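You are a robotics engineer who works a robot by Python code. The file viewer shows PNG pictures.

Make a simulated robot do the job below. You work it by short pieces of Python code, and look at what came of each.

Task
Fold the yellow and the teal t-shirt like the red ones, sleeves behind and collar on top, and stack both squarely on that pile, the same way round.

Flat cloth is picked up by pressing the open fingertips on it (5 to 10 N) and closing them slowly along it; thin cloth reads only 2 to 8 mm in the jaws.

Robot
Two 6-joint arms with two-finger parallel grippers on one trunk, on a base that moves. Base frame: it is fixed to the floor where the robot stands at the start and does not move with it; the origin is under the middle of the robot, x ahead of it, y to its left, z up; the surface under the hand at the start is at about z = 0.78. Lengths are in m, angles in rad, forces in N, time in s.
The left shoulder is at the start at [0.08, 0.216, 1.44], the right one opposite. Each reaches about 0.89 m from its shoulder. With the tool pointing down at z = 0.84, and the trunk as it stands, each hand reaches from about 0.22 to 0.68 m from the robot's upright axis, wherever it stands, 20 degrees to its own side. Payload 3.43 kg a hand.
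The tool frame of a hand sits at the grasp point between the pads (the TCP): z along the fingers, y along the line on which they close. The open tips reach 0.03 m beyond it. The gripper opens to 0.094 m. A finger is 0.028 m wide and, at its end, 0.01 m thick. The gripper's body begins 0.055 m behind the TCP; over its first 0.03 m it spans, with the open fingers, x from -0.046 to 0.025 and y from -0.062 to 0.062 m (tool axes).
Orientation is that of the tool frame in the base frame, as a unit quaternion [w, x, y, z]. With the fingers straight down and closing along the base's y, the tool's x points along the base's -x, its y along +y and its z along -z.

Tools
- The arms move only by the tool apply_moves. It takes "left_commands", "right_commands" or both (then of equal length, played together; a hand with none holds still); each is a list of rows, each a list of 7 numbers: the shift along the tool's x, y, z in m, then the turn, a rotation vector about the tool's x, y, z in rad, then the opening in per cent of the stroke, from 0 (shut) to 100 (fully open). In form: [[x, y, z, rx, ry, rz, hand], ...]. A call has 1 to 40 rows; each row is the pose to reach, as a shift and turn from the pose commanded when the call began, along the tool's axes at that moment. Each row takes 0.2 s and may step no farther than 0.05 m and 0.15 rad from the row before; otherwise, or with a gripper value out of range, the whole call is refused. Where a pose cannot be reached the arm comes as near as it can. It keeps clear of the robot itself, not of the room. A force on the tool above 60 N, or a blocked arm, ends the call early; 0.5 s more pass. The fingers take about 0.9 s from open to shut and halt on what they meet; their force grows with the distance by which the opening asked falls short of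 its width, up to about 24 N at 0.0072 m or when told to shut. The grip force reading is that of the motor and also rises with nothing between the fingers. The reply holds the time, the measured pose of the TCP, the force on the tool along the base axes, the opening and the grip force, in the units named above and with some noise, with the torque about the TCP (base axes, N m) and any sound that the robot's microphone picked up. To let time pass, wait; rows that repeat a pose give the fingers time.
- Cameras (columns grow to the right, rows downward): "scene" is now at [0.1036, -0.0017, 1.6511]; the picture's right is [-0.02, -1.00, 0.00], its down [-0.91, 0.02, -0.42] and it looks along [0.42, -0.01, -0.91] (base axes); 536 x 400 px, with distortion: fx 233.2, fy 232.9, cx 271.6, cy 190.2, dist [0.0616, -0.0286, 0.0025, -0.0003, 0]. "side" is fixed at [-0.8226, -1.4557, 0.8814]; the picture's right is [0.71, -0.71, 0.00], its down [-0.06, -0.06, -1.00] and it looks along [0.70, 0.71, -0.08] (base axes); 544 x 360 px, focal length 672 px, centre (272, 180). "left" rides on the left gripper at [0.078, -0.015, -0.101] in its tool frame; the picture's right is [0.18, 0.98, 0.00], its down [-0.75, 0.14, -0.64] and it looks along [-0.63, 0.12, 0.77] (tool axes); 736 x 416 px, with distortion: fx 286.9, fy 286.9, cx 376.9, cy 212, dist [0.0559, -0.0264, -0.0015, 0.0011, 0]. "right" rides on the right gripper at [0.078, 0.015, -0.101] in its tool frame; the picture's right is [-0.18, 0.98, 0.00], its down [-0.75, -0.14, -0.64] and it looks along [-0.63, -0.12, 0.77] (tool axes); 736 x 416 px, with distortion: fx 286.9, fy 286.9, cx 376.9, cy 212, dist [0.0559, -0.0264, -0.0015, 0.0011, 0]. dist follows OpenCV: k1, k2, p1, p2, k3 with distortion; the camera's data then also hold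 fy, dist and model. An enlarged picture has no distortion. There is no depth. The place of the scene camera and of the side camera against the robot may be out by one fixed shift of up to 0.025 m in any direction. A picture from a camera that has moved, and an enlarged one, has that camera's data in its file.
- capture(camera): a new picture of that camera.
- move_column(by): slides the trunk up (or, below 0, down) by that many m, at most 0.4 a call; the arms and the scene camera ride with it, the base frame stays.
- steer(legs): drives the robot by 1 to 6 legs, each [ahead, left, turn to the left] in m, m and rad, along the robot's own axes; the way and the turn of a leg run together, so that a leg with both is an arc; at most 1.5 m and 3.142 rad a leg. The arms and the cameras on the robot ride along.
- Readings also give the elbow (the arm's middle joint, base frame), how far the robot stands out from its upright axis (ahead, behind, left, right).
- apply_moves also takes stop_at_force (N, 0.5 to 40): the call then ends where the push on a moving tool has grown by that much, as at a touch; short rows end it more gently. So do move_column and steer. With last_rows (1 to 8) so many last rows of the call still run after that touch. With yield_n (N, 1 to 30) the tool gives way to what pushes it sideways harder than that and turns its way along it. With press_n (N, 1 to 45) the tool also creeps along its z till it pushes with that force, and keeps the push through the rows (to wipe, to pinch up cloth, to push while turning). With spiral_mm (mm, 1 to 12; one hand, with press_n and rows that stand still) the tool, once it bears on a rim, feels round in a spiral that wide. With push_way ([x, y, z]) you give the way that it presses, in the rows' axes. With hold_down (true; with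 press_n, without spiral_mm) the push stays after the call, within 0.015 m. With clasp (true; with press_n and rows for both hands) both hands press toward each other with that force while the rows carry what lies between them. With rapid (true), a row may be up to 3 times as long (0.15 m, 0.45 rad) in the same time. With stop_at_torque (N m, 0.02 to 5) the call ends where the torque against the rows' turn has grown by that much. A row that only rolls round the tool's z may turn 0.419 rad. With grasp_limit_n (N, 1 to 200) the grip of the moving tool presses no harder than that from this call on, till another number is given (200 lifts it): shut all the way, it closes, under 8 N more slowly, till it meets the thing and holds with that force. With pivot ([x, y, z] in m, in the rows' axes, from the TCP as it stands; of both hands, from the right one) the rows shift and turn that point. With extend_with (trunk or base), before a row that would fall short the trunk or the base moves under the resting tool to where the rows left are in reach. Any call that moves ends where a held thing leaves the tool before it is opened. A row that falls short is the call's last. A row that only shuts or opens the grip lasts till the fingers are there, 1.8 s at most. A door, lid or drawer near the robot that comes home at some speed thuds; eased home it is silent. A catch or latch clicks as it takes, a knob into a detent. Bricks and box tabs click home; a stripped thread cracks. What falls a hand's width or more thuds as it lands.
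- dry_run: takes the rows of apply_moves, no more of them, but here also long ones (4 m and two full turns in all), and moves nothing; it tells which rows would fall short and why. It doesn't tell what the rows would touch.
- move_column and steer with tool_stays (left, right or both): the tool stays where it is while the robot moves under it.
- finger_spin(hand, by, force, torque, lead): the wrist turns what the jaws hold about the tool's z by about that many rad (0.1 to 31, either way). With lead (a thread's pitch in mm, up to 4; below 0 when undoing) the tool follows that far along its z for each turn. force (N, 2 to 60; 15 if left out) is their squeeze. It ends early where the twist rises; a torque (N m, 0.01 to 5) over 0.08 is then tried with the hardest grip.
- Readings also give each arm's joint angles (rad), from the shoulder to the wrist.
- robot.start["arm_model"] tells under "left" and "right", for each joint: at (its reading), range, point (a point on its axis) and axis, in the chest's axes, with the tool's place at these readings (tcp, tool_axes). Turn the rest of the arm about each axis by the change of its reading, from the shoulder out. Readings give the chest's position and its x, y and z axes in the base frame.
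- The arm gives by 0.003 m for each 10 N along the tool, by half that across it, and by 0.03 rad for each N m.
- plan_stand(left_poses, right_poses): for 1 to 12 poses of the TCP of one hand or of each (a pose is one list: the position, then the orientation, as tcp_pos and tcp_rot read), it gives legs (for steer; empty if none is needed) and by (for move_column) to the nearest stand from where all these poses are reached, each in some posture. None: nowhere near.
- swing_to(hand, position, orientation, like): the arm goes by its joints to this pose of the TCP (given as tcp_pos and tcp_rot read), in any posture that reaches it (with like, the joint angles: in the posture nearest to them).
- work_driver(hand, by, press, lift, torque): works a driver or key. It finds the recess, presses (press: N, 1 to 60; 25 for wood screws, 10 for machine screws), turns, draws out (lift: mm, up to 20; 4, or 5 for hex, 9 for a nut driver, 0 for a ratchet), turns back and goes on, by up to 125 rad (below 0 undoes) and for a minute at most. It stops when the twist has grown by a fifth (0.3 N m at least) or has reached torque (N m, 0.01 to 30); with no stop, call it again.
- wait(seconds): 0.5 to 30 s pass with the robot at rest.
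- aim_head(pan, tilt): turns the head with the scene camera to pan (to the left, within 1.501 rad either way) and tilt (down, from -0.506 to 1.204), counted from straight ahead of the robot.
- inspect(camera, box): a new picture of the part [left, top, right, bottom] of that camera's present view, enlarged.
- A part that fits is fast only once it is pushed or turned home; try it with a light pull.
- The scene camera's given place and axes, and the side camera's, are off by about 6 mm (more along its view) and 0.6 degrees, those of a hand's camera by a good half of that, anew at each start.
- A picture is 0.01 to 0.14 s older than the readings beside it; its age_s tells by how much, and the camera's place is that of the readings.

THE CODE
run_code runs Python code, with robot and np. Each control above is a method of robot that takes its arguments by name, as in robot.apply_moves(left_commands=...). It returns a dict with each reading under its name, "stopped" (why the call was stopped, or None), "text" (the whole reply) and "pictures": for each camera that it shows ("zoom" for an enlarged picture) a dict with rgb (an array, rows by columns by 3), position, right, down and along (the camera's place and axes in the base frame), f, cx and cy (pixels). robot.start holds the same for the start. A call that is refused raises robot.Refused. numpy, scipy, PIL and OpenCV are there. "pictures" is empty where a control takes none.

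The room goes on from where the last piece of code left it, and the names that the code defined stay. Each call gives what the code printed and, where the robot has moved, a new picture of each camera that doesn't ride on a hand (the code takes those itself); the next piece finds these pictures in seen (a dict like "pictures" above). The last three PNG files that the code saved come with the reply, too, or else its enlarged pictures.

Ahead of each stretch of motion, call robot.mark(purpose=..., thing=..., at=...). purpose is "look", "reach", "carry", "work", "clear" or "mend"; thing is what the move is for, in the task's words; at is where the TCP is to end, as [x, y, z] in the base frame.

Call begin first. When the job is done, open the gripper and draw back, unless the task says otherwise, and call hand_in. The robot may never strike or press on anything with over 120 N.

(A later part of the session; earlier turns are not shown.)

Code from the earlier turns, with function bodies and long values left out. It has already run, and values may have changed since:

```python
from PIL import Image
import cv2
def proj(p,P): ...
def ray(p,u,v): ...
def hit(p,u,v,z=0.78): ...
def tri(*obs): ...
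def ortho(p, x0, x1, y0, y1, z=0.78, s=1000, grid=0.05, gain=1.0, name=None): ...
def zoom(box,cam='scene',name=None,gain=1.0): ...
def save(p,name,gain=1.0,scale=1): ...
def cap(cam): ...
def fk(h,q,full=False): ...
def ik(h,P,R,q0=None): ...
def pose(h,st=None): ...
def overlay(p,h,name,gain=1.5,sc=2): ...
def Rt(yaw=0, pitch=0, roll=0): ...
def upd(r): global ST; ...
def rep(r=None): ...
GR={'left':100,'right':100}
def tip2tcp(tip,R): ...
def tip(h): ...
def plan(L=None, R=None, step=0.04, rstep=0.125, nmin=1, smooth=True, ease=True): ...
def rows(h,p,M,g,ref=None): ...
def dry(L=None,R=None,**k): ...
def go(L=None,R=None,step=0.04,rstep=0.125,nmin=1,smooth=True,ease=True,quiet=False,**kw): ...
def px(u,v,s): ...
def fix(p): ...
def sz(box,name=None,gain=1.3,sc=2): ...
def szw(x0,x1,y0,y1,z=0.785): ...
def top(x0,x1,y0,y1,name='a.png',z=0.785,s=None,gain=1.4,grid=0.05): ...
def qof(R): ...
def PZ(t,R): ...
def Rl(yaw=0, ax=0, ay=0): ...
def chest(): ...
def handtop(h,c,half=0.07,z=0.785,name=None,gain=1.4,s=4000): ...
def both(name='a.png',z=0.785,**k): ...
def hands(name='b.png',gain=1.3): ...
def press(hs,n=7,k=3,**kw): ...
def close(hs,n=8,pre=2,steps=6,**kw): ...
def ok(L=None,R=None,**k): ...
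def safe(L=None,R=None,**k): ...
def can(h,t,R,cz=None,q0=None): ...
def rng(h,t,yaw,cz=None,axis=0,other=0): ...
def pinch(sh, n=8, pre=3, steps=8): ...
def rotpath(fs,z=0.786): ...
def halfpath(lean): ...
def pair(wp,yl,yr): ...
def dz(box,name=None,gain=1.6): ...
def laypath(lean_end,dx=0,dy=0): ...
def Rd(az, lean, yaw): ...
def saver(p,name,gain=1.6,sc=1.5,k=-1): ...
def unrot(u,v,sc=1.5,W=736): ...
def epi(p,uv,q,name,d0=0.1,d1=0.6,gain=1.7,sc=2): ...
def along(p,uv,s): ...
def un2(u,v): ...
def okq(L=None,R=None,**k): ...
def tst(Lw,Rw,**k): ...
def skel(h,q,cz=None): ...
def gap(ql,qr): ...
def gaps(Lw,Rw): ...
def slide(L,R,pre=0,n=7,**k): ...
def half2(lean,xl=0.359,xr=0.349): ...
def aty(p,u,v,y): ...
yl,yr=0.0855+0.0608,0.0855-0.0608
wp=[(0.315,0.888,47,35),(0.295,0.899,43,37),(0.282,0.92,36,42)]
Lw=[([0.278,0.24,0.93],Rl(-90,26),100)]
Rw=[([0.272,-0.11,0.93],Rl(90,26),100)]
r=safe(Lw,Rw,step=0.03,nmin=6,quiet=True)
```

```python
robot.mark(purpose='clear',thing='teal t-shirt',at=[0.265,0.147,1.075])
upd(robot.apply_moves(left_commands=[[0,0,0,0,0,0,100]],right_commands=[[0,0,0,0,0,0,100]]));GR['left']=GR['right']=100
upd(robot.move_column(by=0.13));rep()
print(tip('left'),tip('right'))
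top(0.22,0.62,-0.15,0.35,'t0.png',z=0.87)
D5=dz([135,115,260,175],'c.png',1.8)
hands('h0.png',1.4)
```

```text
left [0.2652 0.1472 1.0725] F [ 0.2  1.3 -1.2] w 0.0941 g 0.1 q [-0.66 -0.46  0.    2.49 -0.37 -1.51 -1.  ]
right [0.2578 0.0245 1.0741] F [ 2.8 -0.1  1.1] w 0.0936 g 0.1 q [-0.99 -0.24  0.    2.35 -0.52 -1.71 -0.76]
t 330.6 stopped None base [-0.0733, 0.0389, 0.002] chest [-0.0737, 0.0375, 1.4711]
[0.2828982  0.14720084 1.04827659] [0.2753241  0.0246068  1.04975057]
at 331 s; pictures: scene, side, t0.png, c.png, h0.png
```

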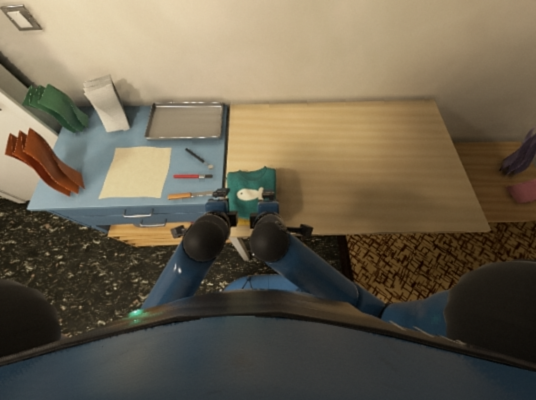

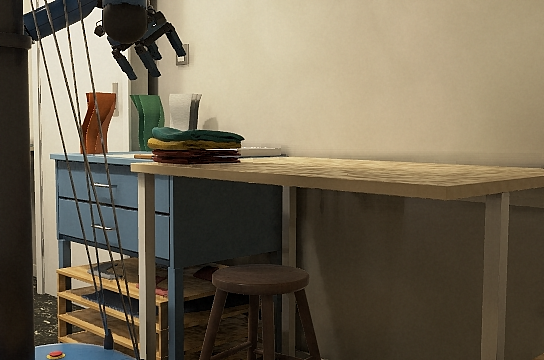

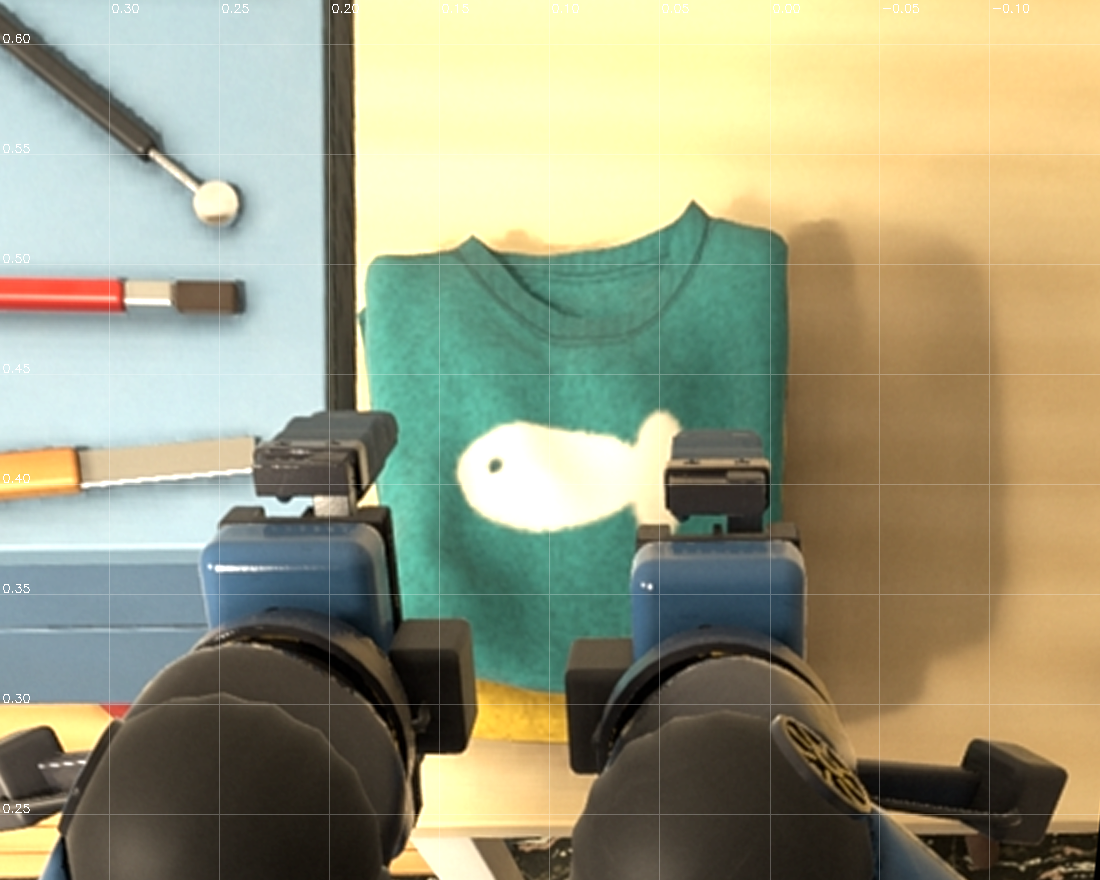

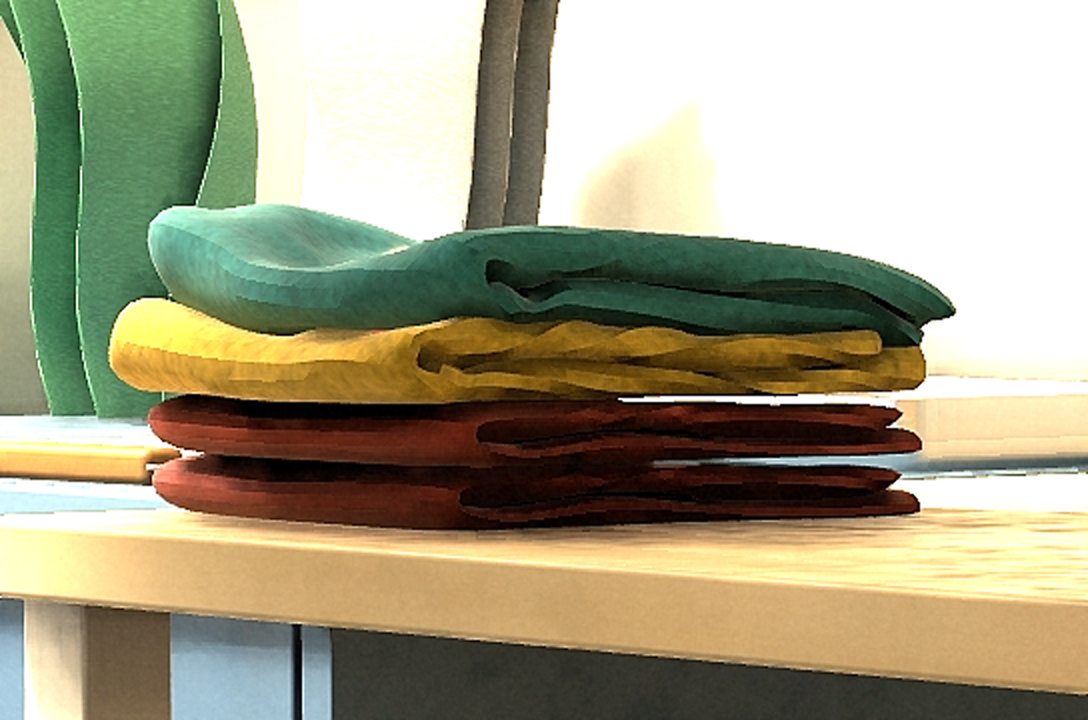

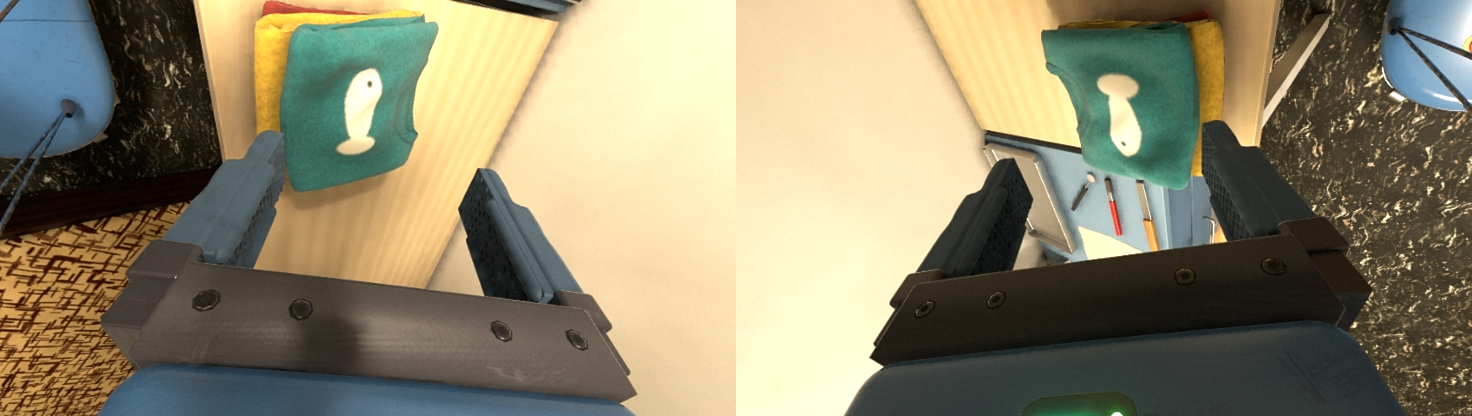

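```python
s0=robot.start['pictures'];a=cap('side');b=cap('scene')
im=np.vstack([np.hstack([s0['side']['rgb'],a['rgb']]),np.pad(np.hstack([s0['scene']['rgb'],b['rgb']]),((0,0),(8,8),(0,0)))])
Image.fromarray(cv2.resize(np.clip(im*1.25,0,255).astype(np.uint8),None,fx=1.4,fy=1.4,interpolation=cv2.INTER_CUBIC)).save('a.png')
```

```text
at 331 s; pictures: a.png
```

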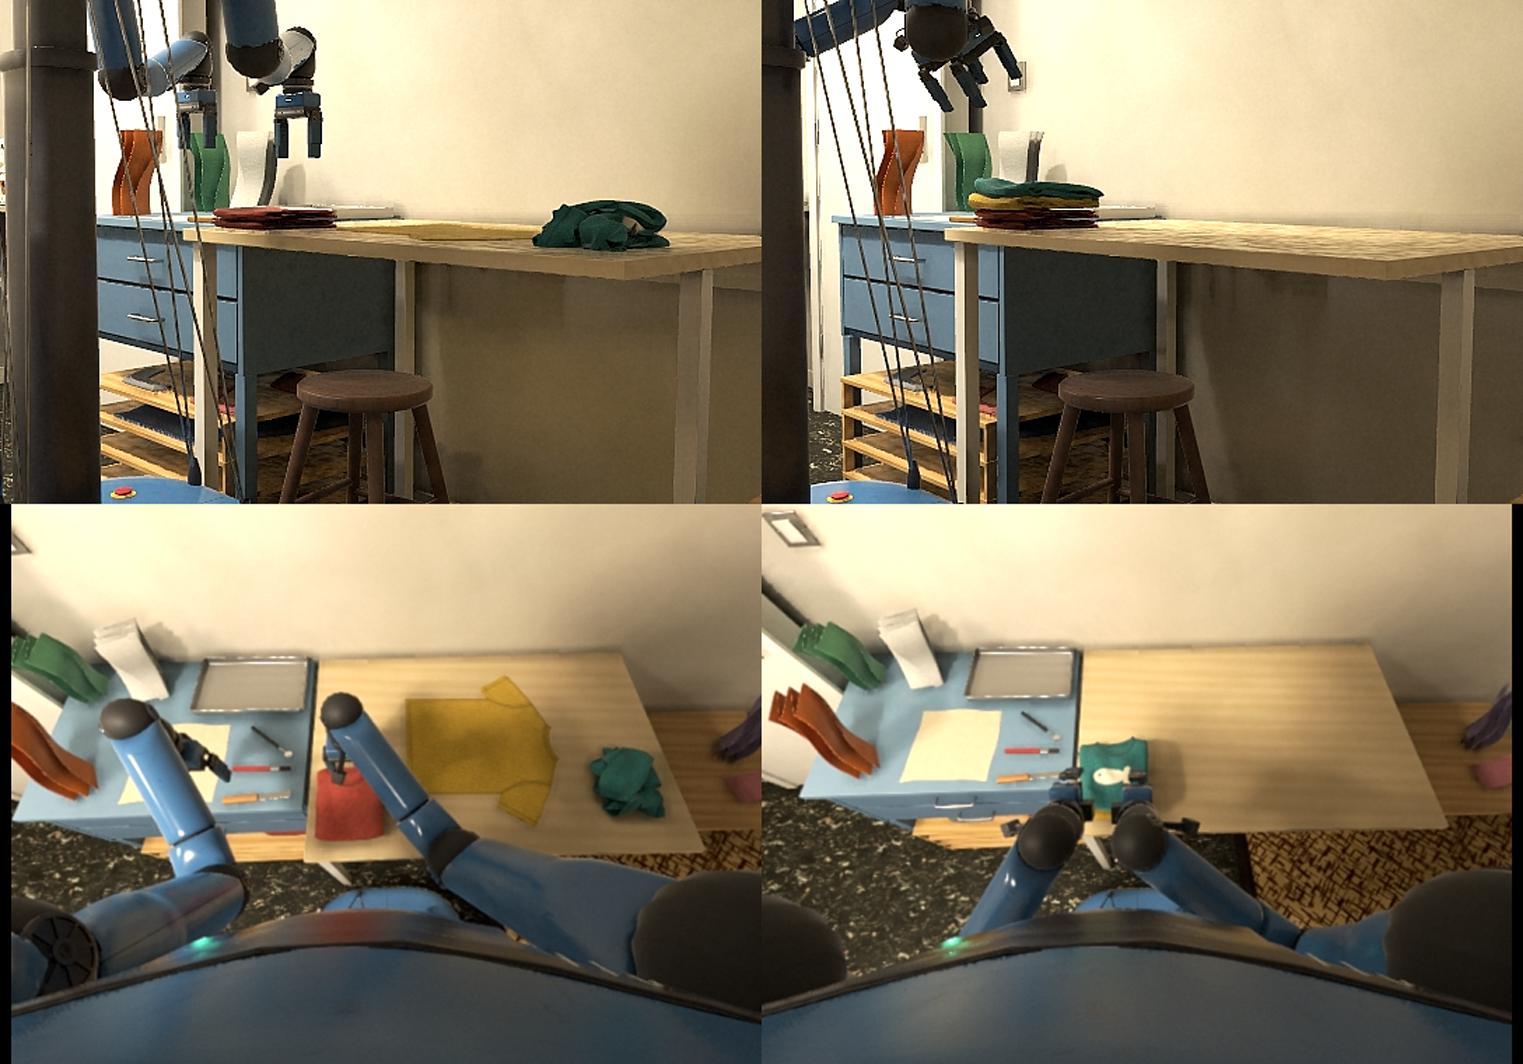

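Request:
hand_in()

```text
Handed in.
```

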